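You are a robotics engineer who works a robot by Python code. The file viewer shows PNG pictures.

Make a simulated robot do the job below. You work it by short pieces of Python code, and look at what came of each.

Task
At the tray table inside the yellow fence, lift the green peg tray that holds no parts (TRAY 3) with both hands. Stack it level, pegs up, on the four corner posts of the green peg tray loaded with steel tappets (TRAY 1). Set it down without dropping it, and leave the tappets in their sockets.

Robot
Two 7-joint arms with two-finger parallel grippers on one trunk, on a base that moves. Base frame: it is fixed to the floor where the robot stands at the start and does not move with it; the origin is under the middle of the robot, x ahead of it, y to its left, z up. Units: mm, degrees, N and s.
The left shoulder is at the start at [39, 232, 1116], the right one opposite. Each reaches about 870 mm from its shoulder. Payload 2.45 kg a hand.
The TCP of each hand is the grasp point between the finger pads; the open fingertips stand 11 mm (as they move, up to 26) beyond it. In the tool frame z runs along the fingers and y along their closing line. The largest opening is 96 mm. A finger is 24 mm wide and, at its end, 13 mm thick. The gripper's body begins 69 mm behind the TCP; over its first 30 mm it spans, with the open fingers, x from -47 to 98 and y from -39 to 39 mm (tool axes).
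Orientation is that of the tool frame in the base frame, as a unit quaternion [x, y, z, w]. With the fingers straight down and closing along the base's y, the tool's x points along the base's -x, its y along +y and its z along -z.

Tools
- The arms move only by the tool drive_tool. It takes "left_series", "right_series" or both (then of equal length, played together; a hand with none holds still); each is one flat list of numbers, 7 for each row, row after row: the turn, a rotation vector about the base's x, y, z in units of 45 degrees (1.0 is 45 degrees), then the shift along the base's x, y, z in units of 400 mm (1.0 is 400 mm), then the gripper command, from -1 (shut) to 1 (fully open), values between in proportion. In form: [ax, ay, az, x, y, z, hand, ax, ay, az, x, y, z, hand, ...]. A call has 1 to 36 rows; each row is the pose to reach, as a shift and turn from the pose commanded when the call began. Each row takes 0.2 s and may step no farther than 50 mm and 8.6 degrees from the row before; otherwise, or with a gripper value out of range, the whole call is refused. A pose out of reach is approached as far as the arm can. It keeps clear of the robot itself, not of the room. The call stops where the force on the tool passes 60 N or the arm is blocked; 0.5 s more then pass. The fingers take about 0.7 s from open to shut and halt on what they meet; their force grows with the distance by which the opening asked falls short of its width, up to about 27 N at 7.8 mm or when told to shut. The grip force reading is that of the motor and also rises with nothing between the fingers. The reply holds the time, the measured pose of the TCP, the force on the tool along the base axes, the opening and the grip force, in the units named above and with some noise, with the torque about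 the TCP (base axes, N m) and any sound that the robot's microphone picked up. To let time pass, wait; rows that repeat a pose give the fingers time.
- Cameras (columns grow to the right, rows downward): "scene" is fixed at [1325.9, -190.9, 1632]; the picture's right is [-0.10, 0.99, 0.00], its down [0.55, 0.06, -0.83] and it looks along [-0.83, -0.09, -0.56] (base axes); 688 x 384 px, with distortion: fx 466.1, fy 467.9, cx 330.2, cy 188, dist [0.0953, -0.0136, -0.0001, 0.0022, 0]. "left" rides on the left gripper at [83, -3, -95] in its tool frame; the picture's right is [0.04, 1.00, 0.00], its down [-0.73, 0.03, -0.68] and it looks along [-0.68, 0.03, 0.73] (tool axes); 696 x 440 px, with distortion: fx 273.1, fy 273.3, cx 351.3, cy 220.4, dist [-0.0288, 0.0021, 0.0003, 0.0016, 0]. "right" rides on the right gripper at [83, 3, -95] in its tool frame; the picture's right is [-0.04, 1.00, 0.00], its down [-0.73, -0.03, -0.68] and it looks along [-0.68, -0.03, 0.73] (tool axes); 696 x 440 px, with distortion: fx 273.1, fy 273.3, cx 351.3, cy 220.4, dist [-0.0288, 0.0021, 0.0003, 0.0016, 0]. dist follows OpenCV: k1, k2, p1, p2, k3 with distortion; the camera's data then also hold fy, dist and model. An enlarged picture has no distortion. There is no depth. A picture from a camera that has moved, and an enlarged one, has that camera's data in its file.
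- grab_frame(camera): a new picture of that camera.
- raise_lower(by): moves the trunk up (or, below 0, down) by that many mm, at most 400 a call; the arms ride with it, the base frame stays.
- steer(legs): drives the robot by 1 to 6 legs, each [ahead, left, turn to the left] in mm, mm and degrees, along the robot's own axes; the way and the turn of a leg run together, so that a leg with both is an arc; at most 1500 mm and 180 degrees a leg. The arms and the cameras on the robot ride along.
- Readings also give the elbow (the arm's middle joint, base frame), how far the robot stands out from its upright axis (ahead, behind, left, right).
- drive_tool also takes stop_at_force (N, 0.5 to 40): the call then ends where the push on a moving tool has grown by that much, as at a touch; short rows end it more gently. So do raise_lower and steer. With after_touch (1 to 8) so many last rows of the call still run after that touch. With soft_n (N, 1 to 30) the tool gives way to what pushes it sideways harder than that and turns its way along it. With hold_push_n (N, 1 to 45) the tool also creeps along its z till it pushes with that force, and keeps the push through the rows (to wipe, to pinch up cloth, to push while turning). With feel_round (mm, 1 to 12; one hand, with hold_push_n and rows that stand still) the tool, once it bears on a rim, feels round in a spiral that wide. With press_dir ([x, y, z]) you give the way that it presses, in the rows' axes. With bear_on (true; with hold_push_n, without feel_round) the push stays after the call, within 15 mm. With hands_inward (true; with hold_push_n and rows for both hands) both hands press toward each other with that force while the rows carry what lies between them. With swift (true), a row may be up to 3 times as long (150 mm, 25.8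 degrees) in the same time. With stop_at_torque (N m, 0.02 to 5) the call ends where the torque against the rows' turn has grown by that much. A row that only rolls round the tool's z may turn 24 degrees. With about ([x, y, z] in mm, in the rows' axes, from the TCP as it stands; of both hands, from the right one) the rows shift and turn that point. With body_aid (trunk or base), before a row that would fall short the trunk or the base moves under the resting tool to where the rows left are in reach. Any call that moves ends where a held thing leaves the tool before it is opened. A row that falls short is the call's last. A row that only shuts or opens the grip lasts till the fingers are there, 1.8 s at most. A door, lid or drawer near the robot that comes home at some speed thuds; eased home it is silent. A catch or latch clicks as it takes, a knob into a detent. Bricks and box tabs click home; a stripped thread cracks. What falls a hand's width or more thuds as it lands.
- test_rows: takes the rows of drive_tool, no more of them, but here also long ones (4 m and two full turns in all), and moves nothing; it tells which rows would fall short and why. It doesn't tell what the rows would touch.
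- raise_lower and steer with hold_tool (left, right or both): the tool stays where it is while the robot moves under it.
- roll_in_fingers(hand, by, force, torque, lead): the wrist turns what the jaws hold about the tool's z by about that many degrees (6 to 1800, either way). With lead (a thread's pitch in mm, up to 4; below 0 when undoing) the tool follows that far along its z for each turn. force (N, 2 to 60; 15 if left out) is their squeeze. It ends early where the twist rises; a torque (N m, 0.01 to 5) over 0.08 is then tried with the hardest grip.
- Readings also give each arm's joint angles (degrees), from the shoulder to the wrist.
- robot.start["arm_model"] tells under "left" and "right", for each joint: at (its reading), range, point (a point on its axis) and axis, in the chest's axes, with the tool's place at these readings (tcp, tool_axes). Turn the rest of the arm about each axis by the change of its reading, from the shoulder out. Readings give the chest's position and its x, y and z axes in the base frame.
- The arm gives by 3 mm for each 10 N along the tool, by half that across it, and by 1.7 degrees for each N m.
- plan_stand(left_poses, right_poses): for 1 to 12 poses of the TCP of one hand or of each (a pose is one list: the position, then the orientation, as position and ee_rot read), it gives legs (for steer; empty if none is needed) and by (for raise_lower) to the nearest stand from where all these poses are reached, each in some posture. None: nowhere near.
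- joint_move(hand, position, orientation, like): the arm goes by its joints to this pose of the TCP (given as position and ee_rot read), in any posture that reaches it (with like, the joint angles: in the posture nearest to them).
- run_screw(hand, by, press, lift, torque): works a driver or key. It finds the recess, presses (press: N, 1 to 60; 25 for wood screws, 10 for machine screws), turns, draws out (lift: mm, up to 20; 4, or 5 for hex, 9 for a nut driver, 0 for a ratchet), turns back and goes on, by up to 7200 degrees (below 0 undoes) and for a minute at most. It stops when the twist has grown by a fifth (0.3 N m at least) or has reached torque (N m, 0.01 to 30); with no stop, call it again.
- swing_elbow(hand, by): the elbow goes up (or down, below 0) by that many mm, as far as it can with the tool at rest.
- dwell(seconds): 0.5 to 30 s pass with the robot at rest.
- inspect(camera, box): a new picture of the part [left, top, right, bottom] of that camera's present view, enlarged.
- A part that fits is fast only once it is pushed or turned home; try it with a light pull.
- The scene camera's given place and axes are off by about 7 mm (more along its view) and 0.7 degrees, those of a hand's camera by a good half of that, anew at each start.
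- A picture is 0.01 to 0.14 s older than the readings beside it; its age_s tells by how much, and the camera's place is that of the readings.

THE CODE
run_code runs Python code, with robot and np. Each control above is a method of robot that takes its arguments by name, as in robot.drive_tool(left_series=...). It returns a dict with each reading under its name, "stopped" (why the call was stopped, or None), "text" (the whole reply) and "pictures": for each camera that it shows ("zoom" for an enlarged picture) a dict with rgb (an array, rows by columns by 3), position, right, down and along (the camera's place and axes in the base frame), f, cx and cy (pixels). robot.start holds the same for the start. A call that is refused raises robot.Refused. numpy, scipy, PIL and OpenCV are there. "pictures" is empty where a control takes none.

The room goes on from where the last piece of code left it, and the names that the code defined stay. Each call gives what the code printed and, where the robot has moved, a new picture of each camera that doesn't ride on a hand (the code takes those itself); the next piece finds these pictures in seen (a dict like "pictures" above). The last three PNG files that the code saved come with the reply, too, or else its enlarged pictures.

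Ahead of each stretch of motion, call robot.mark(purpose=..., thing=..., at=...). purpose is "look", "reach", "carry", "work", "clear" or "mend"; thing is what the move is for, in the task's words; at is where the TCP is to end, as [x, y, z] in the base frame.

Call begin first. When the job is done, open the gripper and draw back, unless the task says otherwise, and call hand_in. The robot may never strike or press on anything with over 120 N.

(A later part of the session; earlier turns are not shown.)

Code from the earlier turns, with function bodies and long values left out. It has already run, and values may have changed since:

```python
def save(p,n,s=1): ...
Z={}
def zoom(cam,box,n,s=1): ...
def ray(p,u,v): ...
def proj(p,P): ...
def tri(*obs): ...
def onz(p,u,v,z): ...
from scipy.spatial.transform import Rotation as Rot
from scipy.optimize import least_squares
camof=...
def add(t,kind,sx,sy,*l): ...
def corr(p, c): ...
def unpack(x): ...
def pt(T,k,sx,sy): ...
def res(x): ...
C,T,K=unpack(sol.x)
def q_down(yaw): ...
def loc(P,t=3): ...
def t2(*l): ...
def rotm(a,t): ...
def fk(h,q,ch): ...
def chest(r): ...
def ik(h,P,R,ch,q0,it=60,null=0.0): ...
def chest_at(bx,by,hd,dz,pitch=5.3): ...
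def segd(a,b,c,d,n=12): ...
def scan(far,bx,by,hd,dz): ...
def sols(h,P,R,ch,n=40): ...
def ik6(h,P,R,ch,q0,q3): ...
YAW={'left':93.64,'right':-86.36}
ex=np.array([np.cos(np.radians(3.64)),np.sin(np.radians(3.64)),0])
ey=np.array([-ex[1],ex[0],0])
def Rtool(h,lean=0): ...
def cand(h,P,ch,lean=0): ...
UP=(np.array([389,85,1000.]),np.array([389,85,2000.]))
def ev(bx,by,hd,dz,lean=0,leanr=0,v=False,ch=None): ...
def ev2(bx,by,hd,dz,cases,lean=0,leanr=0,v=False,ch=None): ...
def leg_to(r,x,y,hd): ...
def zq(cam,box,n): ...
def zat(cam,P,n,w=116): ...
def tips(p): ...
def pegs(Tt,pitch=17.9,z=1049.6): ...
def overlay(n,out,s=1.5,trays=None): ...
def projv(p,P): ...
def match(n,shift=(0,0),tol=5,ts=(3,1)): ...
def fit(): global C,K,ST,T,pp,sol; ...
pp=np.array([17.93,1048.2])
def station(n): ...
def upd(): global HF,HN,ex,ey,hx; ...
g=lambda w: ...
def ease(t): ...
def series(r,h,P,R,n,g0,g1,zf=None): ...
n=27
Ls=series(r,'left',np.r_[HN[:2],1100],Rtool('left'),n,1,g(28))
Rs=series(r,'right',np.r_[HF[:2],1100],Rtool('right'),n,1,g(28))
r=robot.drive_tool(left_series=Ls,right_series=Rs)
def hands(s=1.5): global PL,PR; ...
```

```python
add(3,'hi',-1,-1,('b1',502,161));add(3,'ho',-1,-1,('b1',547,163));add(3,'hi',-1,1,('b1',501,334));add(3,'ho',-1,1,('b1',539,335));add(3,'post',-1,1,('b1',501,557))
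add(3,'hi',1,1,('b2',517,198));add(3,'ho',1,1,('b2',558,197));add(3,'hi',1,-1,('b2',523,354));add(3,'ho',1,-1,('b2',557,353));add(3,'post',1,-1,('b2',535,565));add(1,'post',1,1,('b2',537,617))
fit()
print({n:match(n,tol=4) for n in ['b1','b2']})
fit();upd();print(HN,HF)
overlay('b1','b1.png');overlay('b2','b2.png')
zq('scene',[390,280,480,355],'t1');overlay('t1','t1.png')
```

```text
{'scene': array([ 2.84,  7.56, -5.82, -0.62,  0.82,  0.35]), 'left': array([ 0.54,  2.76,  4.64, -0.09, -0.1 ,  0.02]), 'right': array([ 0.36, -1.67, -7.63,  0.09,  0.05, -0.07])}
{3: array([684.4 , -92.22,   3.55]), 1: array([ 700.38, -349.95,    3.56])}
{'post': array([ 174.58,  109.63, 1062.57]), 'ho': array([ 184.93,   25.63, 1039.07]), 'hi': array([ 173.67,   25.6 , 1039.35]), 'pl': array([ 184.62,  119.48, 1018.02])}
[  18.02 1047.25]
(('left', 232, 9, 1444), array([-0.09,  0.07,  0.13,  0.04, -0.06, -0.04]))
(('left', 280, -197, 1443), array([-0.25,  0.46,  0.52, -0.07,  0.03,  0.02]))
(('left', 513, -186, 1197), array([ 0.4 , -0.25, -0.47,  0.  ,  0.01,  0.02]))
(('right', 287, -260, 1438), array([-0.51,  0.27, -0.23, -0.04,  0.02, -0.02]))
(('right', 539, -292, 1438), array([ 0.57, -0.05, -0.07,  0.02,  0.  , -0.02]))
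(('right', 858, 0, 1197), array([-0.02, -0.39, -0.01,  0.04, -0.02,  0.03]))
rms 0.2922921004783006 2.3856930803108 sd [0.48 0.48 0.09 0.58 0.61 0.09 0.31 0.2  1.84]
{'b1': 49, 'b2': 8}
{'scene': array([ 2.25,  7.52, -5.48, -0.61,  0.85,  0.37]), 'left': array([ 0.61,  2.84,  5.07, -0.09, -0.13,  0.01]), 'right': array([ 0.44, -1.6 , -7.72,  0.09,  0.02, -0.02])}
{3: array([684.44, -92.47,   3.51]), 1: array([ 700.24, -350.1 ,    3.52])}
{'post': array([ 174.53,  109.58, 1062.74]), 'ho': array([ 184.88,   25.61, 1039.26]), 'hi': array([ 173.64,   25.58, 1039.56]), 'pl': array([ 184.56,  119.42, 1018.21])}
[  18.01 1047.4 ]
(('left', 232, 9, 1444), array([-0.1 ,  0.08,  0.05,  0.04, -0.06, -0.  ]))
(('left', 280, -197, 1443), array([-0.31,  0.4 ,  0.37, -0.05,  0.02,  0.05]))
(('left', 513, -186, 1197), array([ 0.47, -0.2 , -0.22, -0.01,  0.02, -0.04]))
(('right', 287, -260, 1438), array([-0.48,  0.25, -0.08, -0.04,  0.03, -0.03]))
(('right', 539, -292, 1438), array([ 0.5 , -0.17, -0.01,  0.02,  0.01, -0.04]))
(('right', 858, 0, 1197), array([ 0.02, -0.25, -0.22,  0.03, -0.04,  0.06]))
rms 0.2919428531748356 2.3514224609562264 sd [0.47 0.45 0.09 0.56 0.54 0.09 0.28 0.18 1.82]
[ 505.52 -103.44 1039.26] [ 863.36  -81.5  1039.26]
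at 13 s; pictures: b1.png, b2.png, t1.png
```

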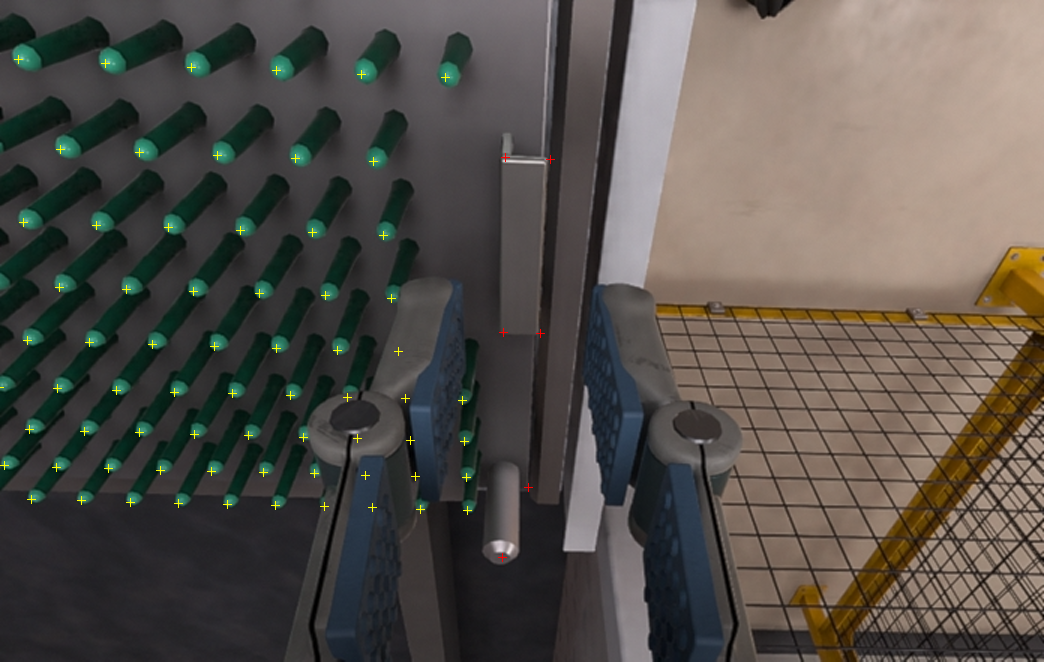

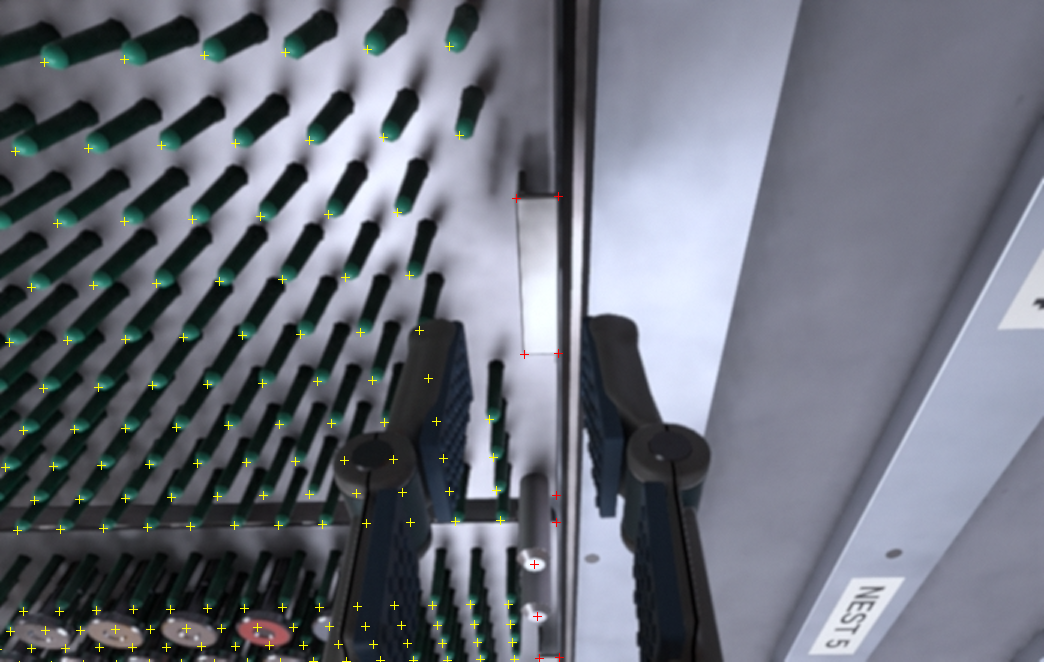

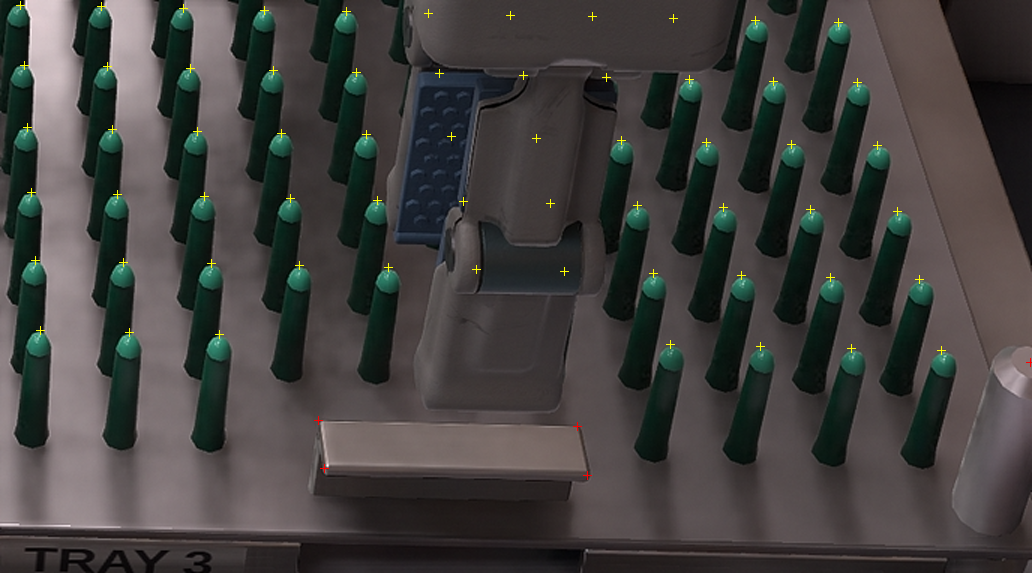

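```python
def pegs(Tt,pitch=None,z=None):
    pitch=pitch or pp[0];z=z or pp[1]
    return [(i,j,pt(Tt,[i*pitch,(j+.5)*pitch,z],1,1)) for i in range(-9,10) for j in range(-6,6) if not(abs(i)==9 and -2<=j<=1)]
def rows_(d,rv,n,gs,fxy=ease,fz=ease):
    o=[]
    for i in range(1,n+1):
        t=i/n;o+=list(np.array(rv)*fxy(t)/45)+[d[0]*fxy(t)/400,d[1]*fxy(t)/400,d[2]*fz(t)/400,gs if np.isscalar(gs) else gs[i-1]]
    return [float(v) for v in o]
def to(r,h,P,R):
    return np.array(P)-np.array(r[h+'_position']),(R*Rot.from_quat(r[h+'_ee_rot']).inv()).as_rotvec(degrees=True)
dl,vl=to(r,'left',np.r_[HN[:2],1048.5],Rtool('left'));dr,vr=to(r,'right',np.r_[HF[:2],1048.5],Rtool('right'));print(dl,vl,dr,vr)
early=lambda t:ease(min(1,t*2))
robot.mark(purpose='reach',thing='handles of the empty green peg tray (TRAY 3)',at=[float(HF[0]),float(HF[1]),1048.5])
r=robot.drive_tool(left_series=rows_(dl,vl,10,g(23),early,lambda t:t),right_series=rows_(dr,vr,10,g(23),early,lambda t:t),stop_at_force=8);print(r['text'])
zq('left',[230,130,470,280],'b3');zq('right',[230,140,470,290],'b4');overlay('b3','b3.png');overlay('b4','b4.png')
zq('scene',[390,295,480,360],'t1');overlay('t1','t1.png')
```

```text
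[  1.82   0.06 -54.5 ] [-0.24 -0.09  0.19] [  5.36   1.2  -54.3 ] [ 0.25 -0.24 -0.3 ]
time_s: 15.3
left_position: [506.1, -104.1, 1047.8]
left_ee_rot: [0.729, -0.684, -0.001, 0.0]
left_contact_force: [1.3, -0.1, 0.5]
left_wrist_torque: [0.03, -0.01, 0.01]
left_gripper_width: 23.3
left_grasp_force: 0.0
left_joint angles: [115.3, -9.0, -117.4, 81.3, -58.8, 65.7, -67.0]
left_elbow: [211.0, -34.0, 1374.1]
right_position: [866.3, -81.9, 1047.2]
right_ee_rot: [0.686, 0.727, -0.002, 0.0]
right_contact_force: [-0.3, 0.7, 0.3]
right_wrist_torque: [-0.03, -0.01, 0.0]
right_gripper_width: 22.9
right_grasp_force: 0.1
right_joint angles: [103.1, 34.1, -123.7, 40.4, -63.1, 81.1, -33.9]
right_elbow: [677.0, -338.8, 1294.7]
left joints allow a turn about the tool's z of: [110.0, -140.0]
right joints allow a turn about the tool's z of: [210.0, -140.0]
trunk travel left (down, up): [-415.0, 152.0]
robot x, y, heading: [164.0, -395.3, 58.2]
stands out: [736.0, 284.0, 293.0, 496.0]
chest position: [173.9, -392.0, 1246.5]
chest axes: [[0.527, 0.8496, -0.019], [-0.8497, 0.5272, 0.0031], [0.0126, 0.0145, 0.9998]]
at 15 s; pictures: scene, b3.png, b4.png, t1.png
```

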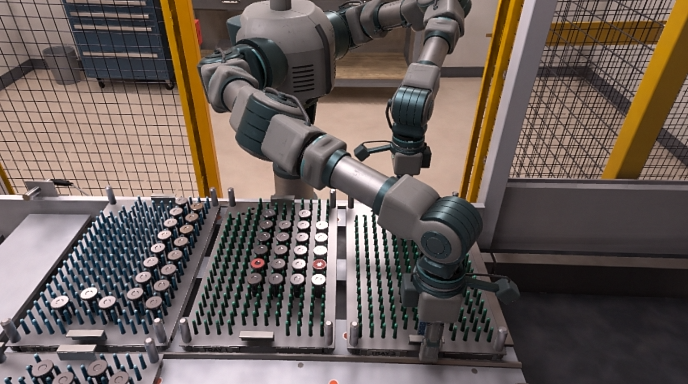

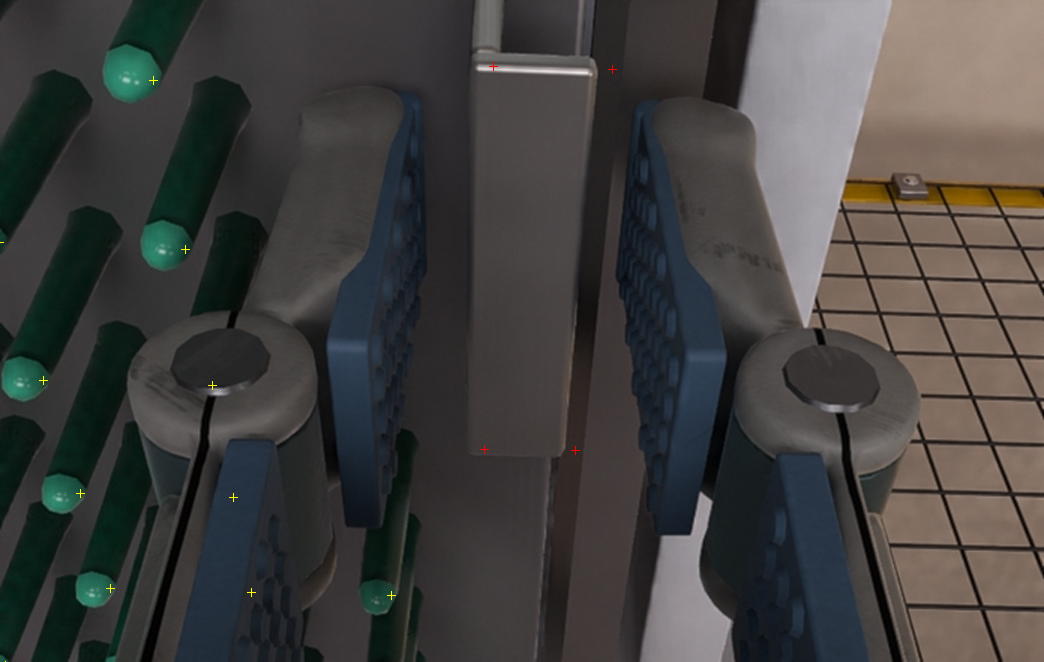

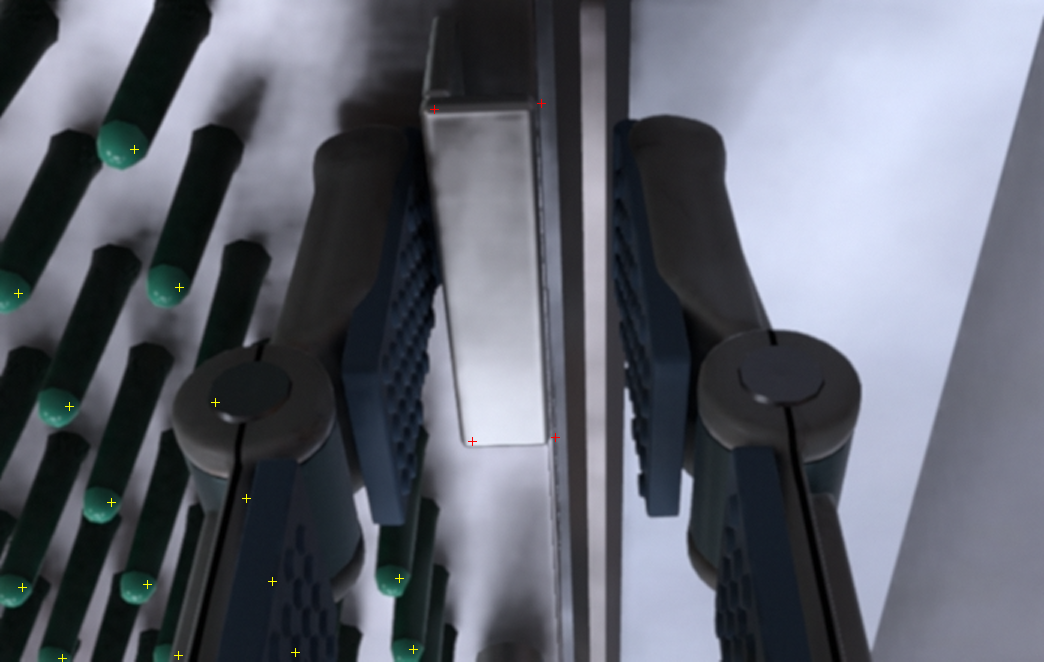

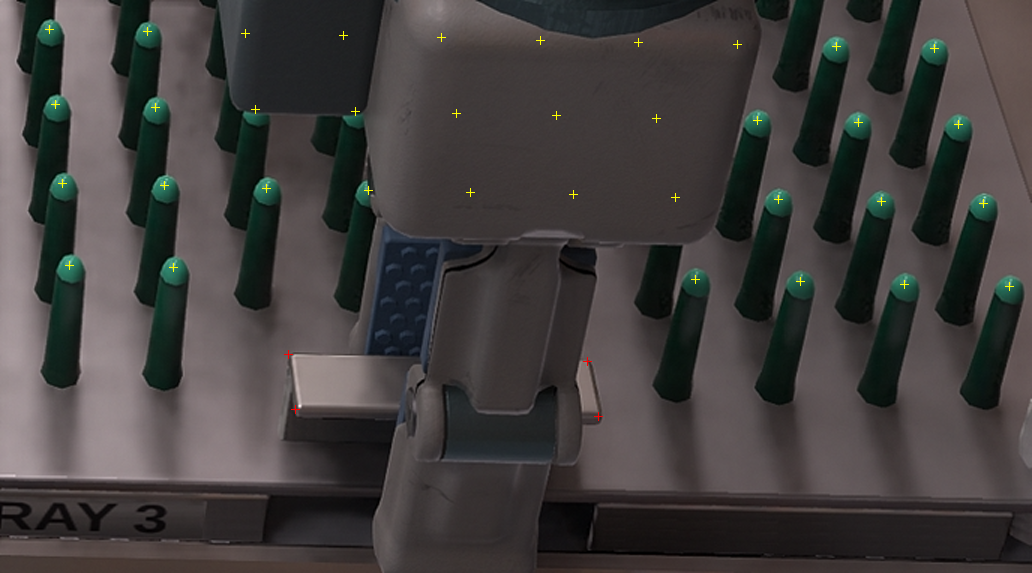

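```python
d=-4.0*ex
gs=[g(23),g(17),-1,-1]
robot.mark(purpose='reach',thing='handles of the empty green peg tray (TRAY 3)',at=[862.3,-82.1,1047.2])
r=robot.drive_tool(left_series=rows_([0,0,0],[0,0,0],4,gs),right_series=rows_(d,[0,0,0],4,gs,lambda t:min(1,t*3)));print(r['text'])
rG=r
zq('left',[230,130,470,280],'b5');zq('right',[230,140,470,290],'b6');overlay('b5','b3.png');overlay('b6','b4.png')
zq('scene',[330,180,530,370],'t2');overlay('t2','t1.png')
```

```text
time_s: 16.8
left_position: [505.9, -103.7, 1047.7]
left_ee_rot: [0.728, -0.685, 0.002, -0.001]
left_contact_force: [-1.2, 0.6, 0.2]
left_mean force: [-0.8, -0.7, 0.25]
left_wrist_torque: [0.03, -0.2, -0.09]
left_gripper_width: 11.6
left_grasp_force: 26.7
left_joint angles: [115.3, -8.7, -117.4, 81.7, -58.9, 65.3, -67.1]
left_elbow: [212.2, -34.9, 1373.7]
right_position: [862.8, -81.3, 1047.3]
right_ee_rot: [0.686, 0.728, -0.001, -0.002]
right_contact_force: [4.6, 0.0, 0.1]
right_mean force: [4.2, 1.65, 0.46]
right_wrist_torque: [-0.01, 0.16, 0.03]
right_gripper_width: 11.7
right_grasp_force: 26.6
right_joint angles: [103.8, 35.1, -123.7, 42.9, -63.3, 80.5, -32.7]
right_elbow: [678.1, -344.4, 1297.7]
left joints allow a turn about the tool's z of: [110.0, -140.0]
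right joints allow a turn about the tool's z of: [210.0, -140.0]
trunk travel left (down, up): [-415.0, 152.0]
robot x, y, heading: [164.1, -395.3, 58.2]
stands out: [733.0, 284.0, 292.0, 498.0]
chest position: [174.5, -393.1, 1246.9]
chest axes: [[0.527, 0.8496, -0.0192], [-0.8497, 0.5272, 0.0034], [0.013, 0.0145, 0.9998]]
at 17 s; pictures: scene, b3.png, b4.png, t1.png
```

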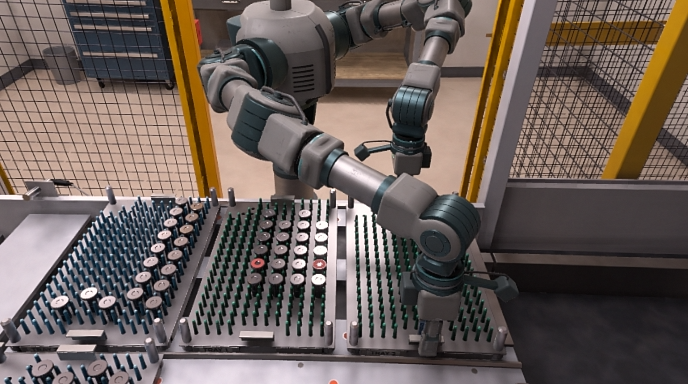

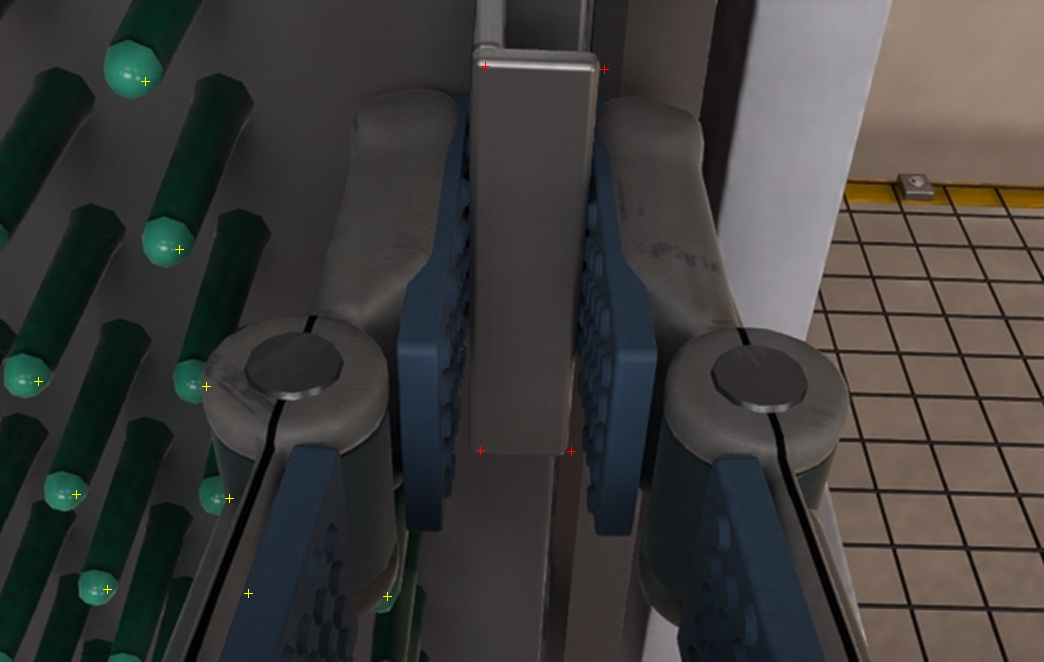

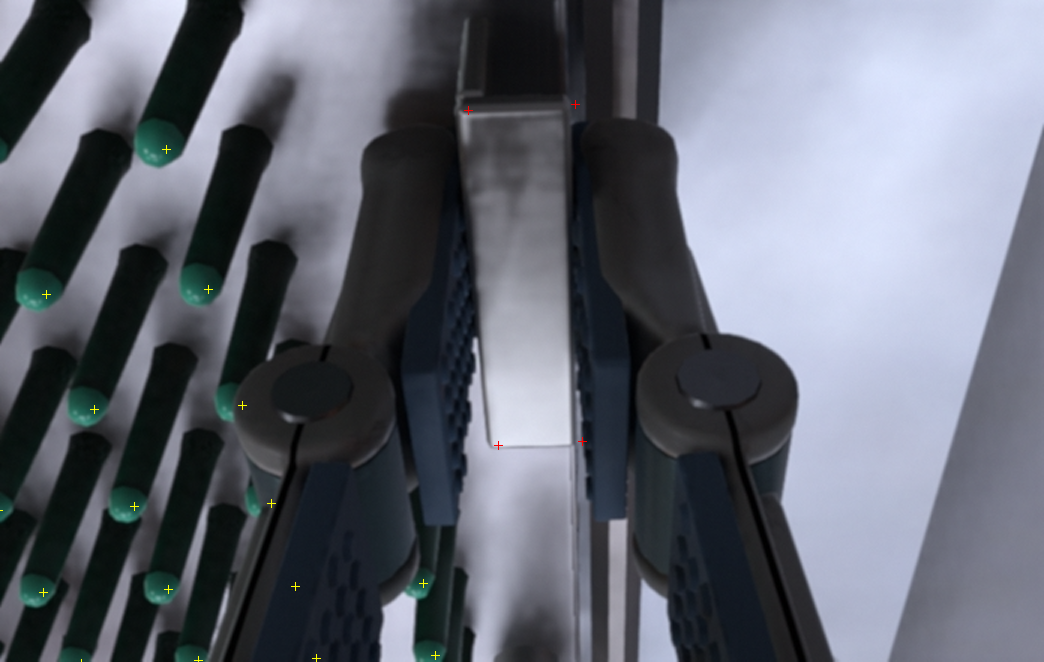

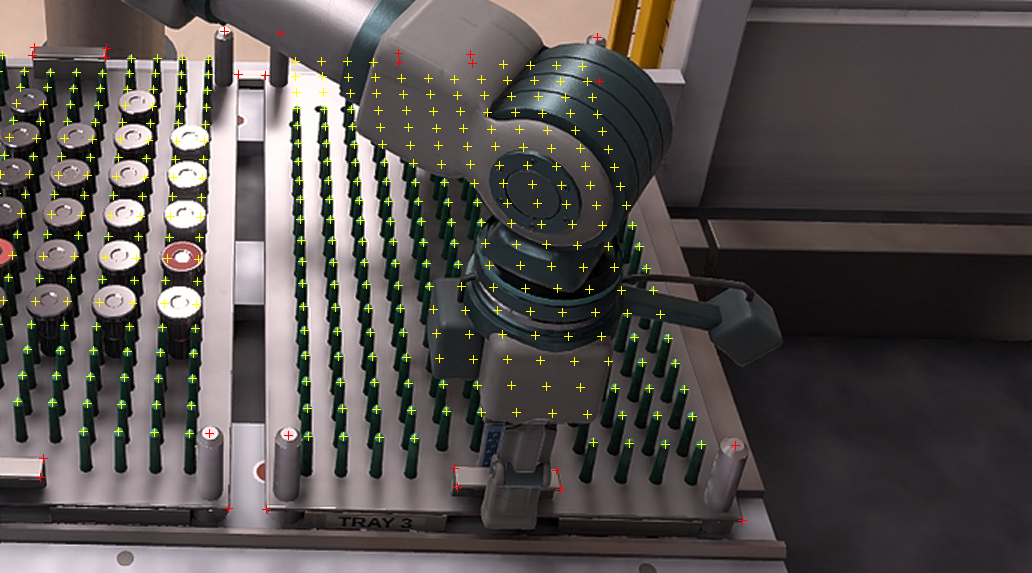

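```python
Q={n:corr(Z[n],C[camof[n]]) for n in camof}
o,dd=ray(Q['s1'],640/1.5,498/1.5);cc=pt(T[3],[K['post'][0]+12,K['post'][1],0],1,-1);print('cup bottom about',o+dd*(cc[0]-o[0])/dd[0])
D=np.r_[T[1][:2]-T[3][:2],0];print(D)
up=rows_([0,0,88],[0,0,0],10,-1)
side=[]
for i in range(1,14): side+=[0,0,0,float(D[0]*i/13/400),float(D[1]*i/13/400),88/400,-1]
print(robot.test_rows(left_series=up+side,right_series=up+side)['text'])
t=robot.test_rows(left_series=up,right_series=up)['text'];print(t)
if 'every row' in t:
    robot.mark(purpose='carry',thing='empty green peg tray (TRAY 3)',at=[862.8,-81.3,1135])
    r=robot.drive_tool(left_series=up,right_series=up);print(r['text'])
    dz=(r['left_position'][2]+r['right_position'][2]-rG['left_position'][2]-rG['right_position'][2])/2
    zq('left',[230,130,470,280],'b7');zq('right',[230,140,470,290],'b8');overlay('b7','b3.png',trays=[(T[3],dz)]);overlay('b8','b4.png',trays=[(T[3],dz)])
    zq('scene',[310,250,540,370],'t2');overlay('t2','t1.png',trays=[(T[3],dz)])
```

```text
cup bottom about [ 877.32 -191.05 1007.76]
[  15.8  -257.63    0.  ]
left hand would fall short: row 21, 22, 23 (row 21: joint 2 at its end (1 is at the shoulder); short by 18.0 mm and 0.0 degrees; no clear posture reaches the last pose from here; it does with the base -71.0 mm ahead and -71.0 to the left; with body_aid the robot looks for a place from which the rows are in reach)
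every row is in reach
time_s: 19.2
left_position: [506.1, -104.2, 1135.2]
left_ee_rot: [0.728, -0.686, 0.003, 0.0]
left_contact_force: [-3.3, -0.5, -14.9]
left_wrist_torque: [0.04, -0.25, -0.15]
left_gripper_width: 11.6
left_grasp_force: 27.0
left_joint angles: [122.3, -6.4, -111.2, 80.0, -53.6, 73.8, -69.4]
left_elbow: [190.1, -40.7, 1415.9]
right_position: [863.0, -80.4, 1135.3]
right_ee_rot: [0.686, 0.728, -0.005, -0.003]
right_contact_force: [3.1, 0.8, -14.3]
right_wrist_torque: [-0.08, 0.35, 0.05]
right_gripper_width: 11.7
right_grasp_force: 26.9
right_joint angles: [110.6, 33.2, -122.1, 38.5, -63.4, 90.6, -34.5]
right_elbow: [667.2, -345.4, 1334.3]
left joints allow a turn about the tool's z of: [110.0, -180.0]
right joints allow a turn about the tool's z of: [210.0, -130.0]
trunk travel left (down, up): [-415.0, 152.0]
robot x, y, heading: [164.0, -395.3, 58.2]
stands out: [735.0, 282.0, 288.0, 494.0]
chest position: [178.3, -390.3, 1246.7]
chest axes: [[0.527, 0.8496, -0.0227], [-0.8497, 0.5272, 0.0051], [0.0163, 0.0166, 0.9997]]
at 19 s; pictures: scene, b3.png, b4.png, t1.png
```

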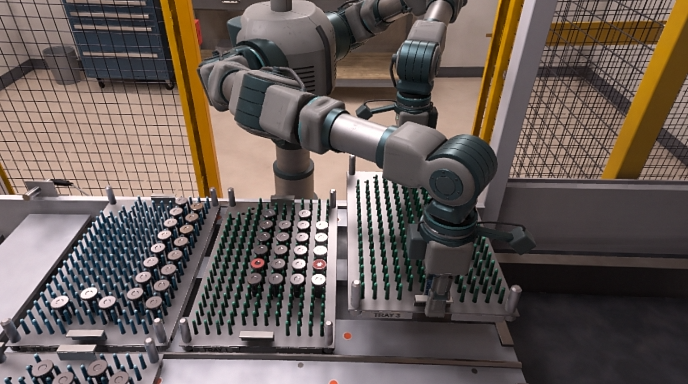

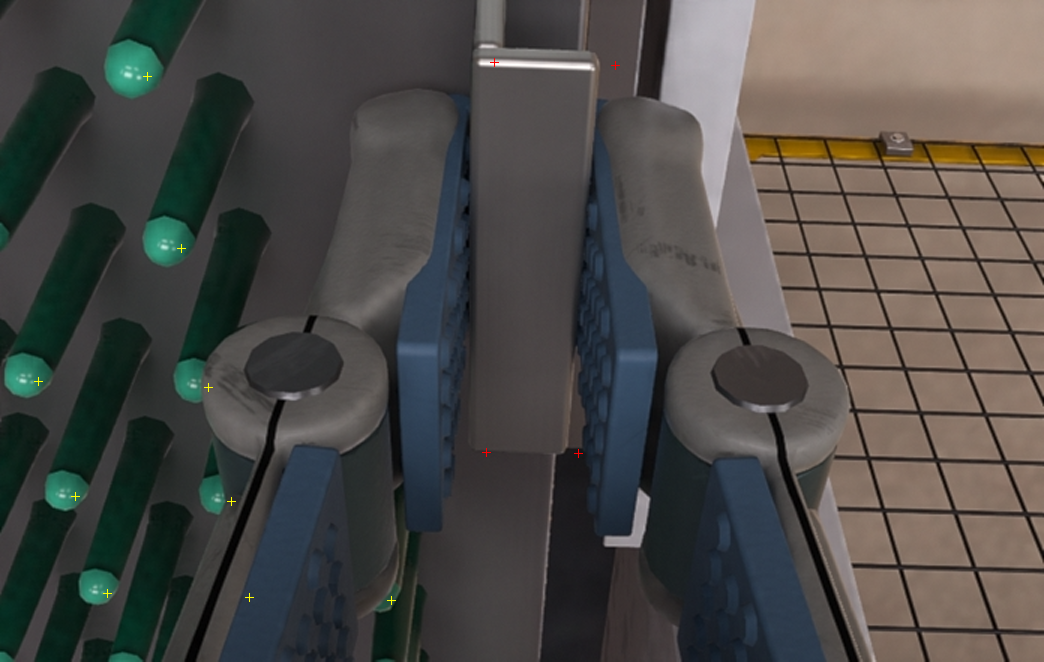

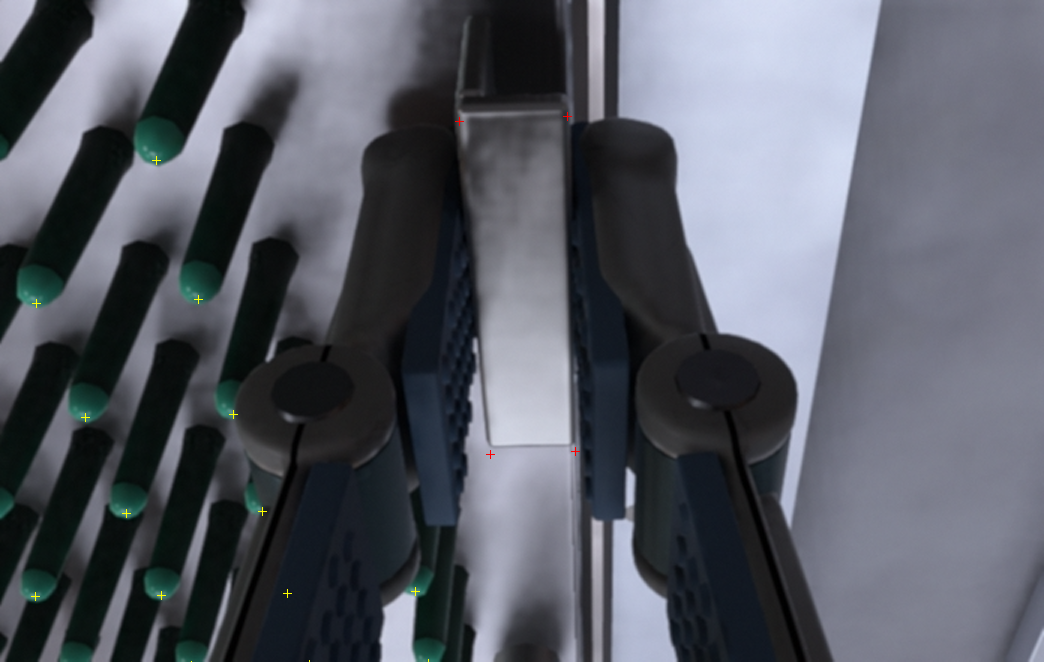

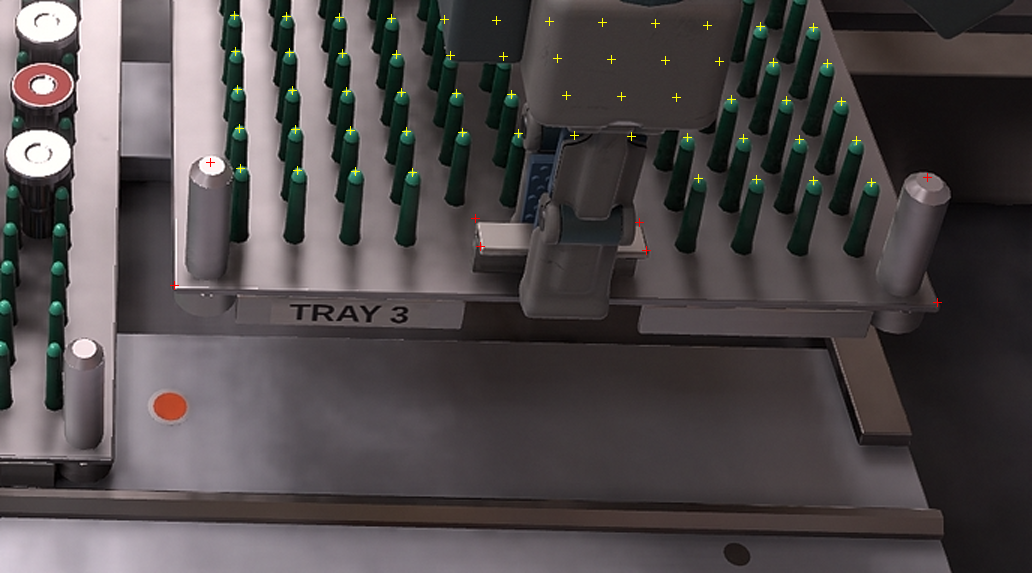

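```python
x0,y0,h0=r['robot x, y, heading'];leg=leg_to(r,x0+D[0],y0+D[1],h0);print(leg)
robot.mark(purpose='carry',thing='empty green peg tray (TRAY 3)',at=[float(862.8+D[0]),float(-81.3+D[1]),1135])
r=robot.steer(legs=[leg]);print(r['text'])
for h in ('left','right'): print(h,'off target',np.array(r[h+'_position'])-np.array(rG[h+'_position'])-D)
zq('scene',[140,270,360,370],'t3');overlay('t3','t1.png',trays=[(T[1],87),(T[1],0)][:1])
zq('left',[230,130,470,280],'b7');zq('right',[230,140,470,290],'b8');overlay('b7','b3.png',trays=[(T[1],dz)]);overlay('b8','b4.png',trays=[(T[1],dz)])
```

```text
[-210.63307518284108, -149.18810981394557, 0.0]
time_s: 21.7
left_position: [523.3, -366.6, 1134.6]
left_ee_rot: [0.728, -0.686, 0.002, -0.001]
left_contact_force: [-5.4, -0.7, -14.9]
left_wrist_torque: [0.03, -0.24, -0.16]
left_gripper_width: 11.6
left_grasp_force: 27.2
left_joint angles: [122.4, -6.3, -111.2, 80.1, -53.6, 73.8, -69.4]
left_elbow: [208.5, -304.2, 1416.1]
right_position: [879.4, -344.7, 1134.8]
right_ee_rot: [0.686, 0.728, -0.005, -0.003]
right_contact_force: [5.2, 0.5, -14.7]
right_wrist_torque: [-0.03, 0.26, -0.02]
right_gripper_width: 11.7
right_grasp_force: 26.8
right_joint angles: [110.8, 33.5, -122.1, 39.2, -63.5, 90.3, -34.1]
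right_elbow: [683.4, -609.0, 1332.9]
trunk travel left (down, up): [-414.0, 153.0]
robot x, y, heading: [180.8, -661.9, 57.9]
stands out: [734.0, 304.0, 288.0, 496.0]
chest position: [192.7, -653.1, 1245.6]
chest axes: [[0.5267, 0.8497, -0.0226], [-0.8499, 0.527, 0.0055], [0.0165, 0.0163, 0.9997]]
left off target [ 1.6  -5.27 86.9 ]
right off target [ 0.8  -5.77 87.5 ]
at 22 s; pictures: scene, t1.png, b3.png, b4.png
```

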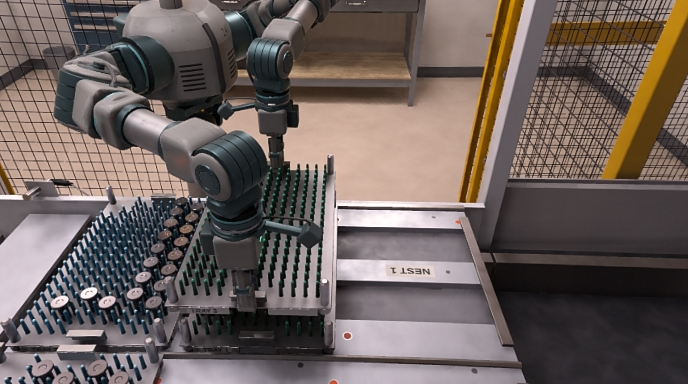

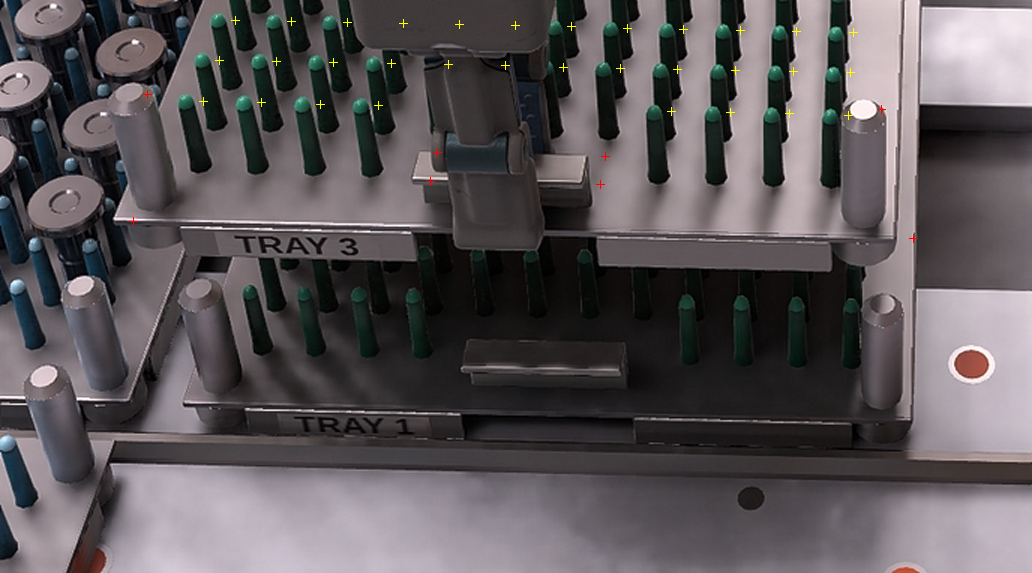

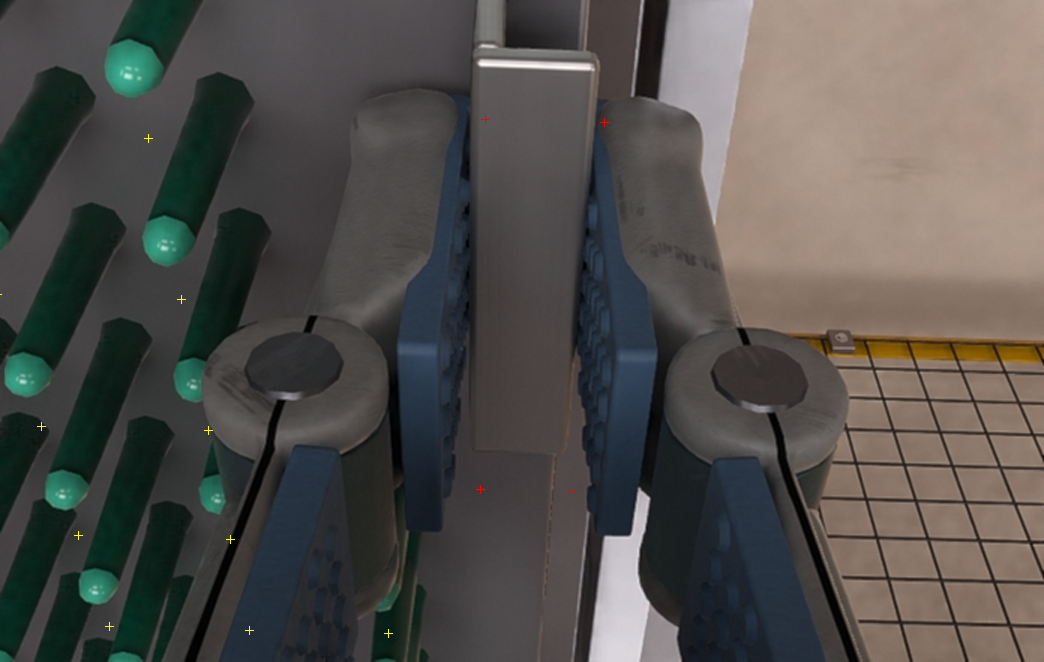

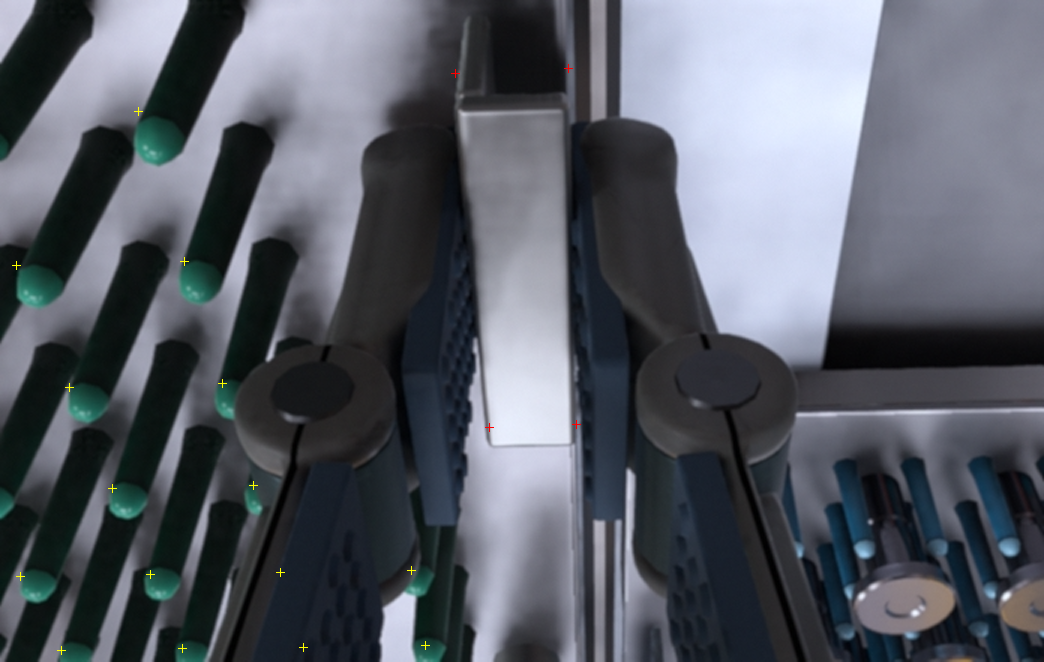

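```python
def tray_pose(guess,zsig=0.5):
    # pose of the upper tray relative to TRAY 1: dx,dy,dz (base axes), roll,pitch,yaw (deg)
    c=np.r_[T[1][:2],K['ho'][2]];pg=np.array([g_[2] for g_ in pegs(T[1])])
    def mv(x,P): return Rot.from_rotvec(x[3:],degrees=True).apply(P-c)+c+x[:3]
    x=np.r_[guess,0,0,0];views=[]
    for i,(a,b) in enumerate([(140,-75),(140,70),(-135,65),(-30,75),(50,-90)]):
        zat('scene',pt(T[1],[a,b,pp[1]+guess[2]],1,1),f'p{i}',80);views.append((corr(Z[f'p{i}'],C['scene']),tips(Z[f'p{i}'])))
    for it in range(2):
        M=[]
        for p,tp in views:
            uv,z=projv(p,mv(x,pg))
            for t in tp:
                d=np.linalg.norm(uv-t[:2],axis=1);k=d.argmin();ppm=p['f']/z[k];ar=np.pi*(2.4*ppm)**2
                if d[k]/ppm<(3.5,1.5)[it] and .5*ar<t[2]<1.4*ar and 12<t[0]<676 and 12<t[1]<370: M.append((p,k,t[:2],ppm))
        f=lambda x:np.r_[np.concatenate([(proj(p,mv(x,pg[k]))-t)/ppm/.3 for p,k,t,ppm in M]),(x[2]-guess[2])/zsig*3,x[4]/.03]
        s_=least_squares(f,x);x=s_.x
    print(len(M),'pegs, rms mm',np.sqrt(np.mean(s_.fun**2))*.3,x);return x
x=tray_pose([1,-5.5,87.2])
zq('scene',[305,270,370,360],'u1');zq('scene',[305,148,370,215],'u2');zq('scene',[150,270,215,355],'u3')
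for n in ('u1','u2','u3'): overlay(n,n+'.png',trays=[(T[1],87.2)])
```

```text
53 pegs, rms mm 0.08143938824258513 [ 0.81 -5.78 87.14 -0.25 -0.02  0.  ]
at 22 s; pictures: u1.png, u2.png, u3.png
```

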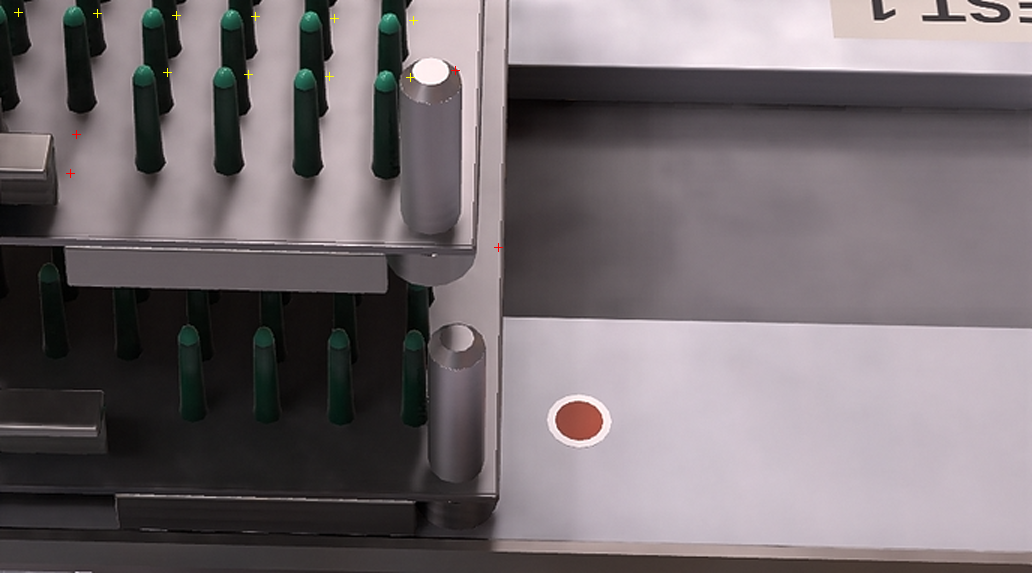

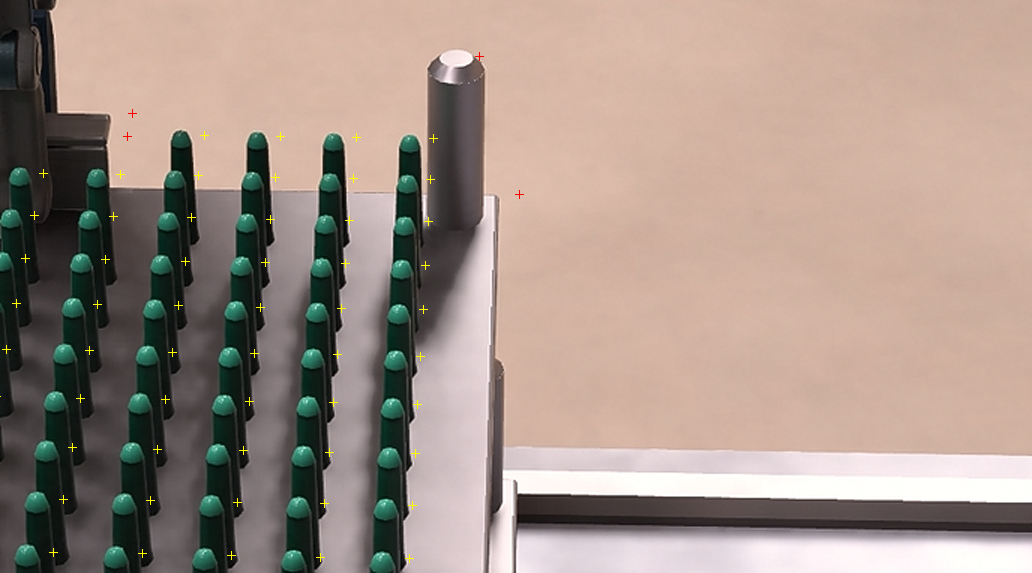

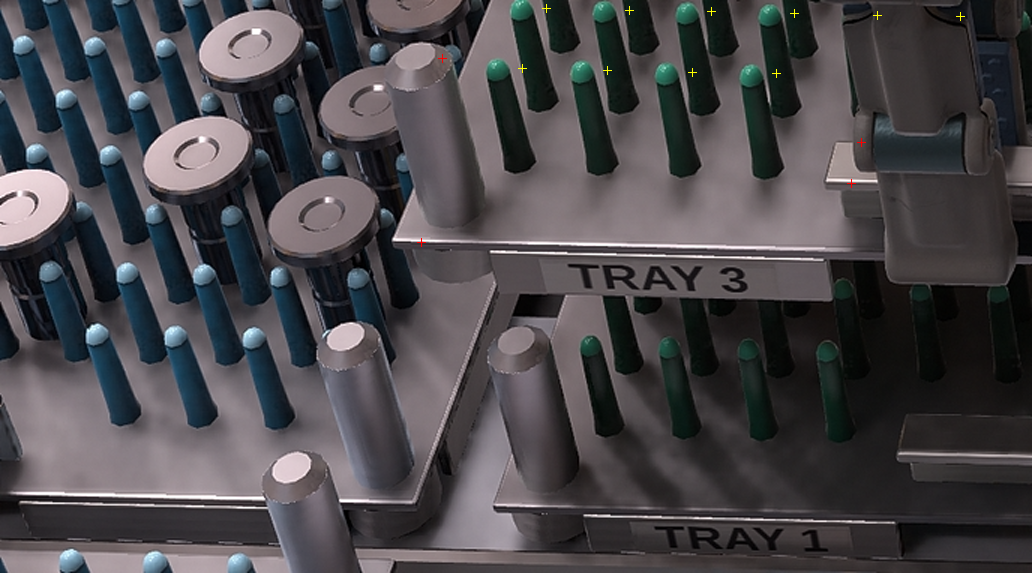

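```python
S_=rows_([-0.8,5.9,-26],[0,0,0],5,-1)
robot.mark(purpose='carry',thing='empty green peg tray (TRAY 3)',at=[878.6,-338.9,1094])
r=robot.drive_tool(left_series=S_,right_series=S_);print(r['text'])
offs=[np.array(r[h+'_position'])-np.array(rG[h+'_position'])-D for h in ('left','right')];print(offs)
x=tray_pose(np.mean(offs,0))
zq('scene',[305,280,370,360],'u1');zq('scene',[305,155,370,215],'u2');zq('scene',[150,280,215,355],'u3')
for n in ('u1','u2','u3'): overlay(n,n+'.png',trays=[(T[1],x[2])])
```

```text
time_s: 23.0
left_position: [520.1, -360.4, 1108.3]
left_ee_rot: [0.727, -0.686, 0.003, -0.001]
left_contact_force: [-4.1, -0.9, -13.2]
left_wrist_torque: [0.02, -0.32, -0.21]
left_gripper_width: 11.6
left_grasp_force: 27.2
left_joint angles: [120.0, -6.2, -112.9, 81.1, -55.8, 71.2, -69.1]
left_elbow: [208.1, -296.4, 1402.0]
right_position: [878.4, -337.4, 1107.5]
right_ee_rot: [0.686, 0.728, -0.005, -0.003]
right_contact_force: [4.9, 0.8, -14.2]
right_wrist_torque: [-0.05, 0.25, 0.03]
right_gripper_width: 11.7
right_grasp_force: 26.8
right_joint angles: [108.4, 33.4, -121.9, 39.7, -63.8, 87.8, -33.4]
right_elbow: [687.1, -602.8, 1323.9]
left joints allow a turn about the tool's z of: [110.0, -170.0]
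right joints allow a turn about the tool's z of: [210.0, -130.0]
trunk travel left (down, up): [-414.0, 153.0]
robot x, y, heading: [180.4, -661.6, 57.9]
stands out: [739.0, 304.0, 288.0, 493.0]
chest position: [192.1, -651.4, 1246.9]
chest axes: [[0.5266, 0.8498, -0.0226], [-0.85, 0.5268, 0.0051], [0.0163, 0.0165, 0.9997]]
[array([-1.6 ,  0.93, 60.6 ]), array([-0.2 ,  1.53, 60.2 ])]
56 pegs, rms mm 0.14357822571360182 [ 0.17  0.66 60.2  -0.39 -0.06 -0.09]
at 23 s; pictures: scene, u1.png, u2.png, u3.png
```

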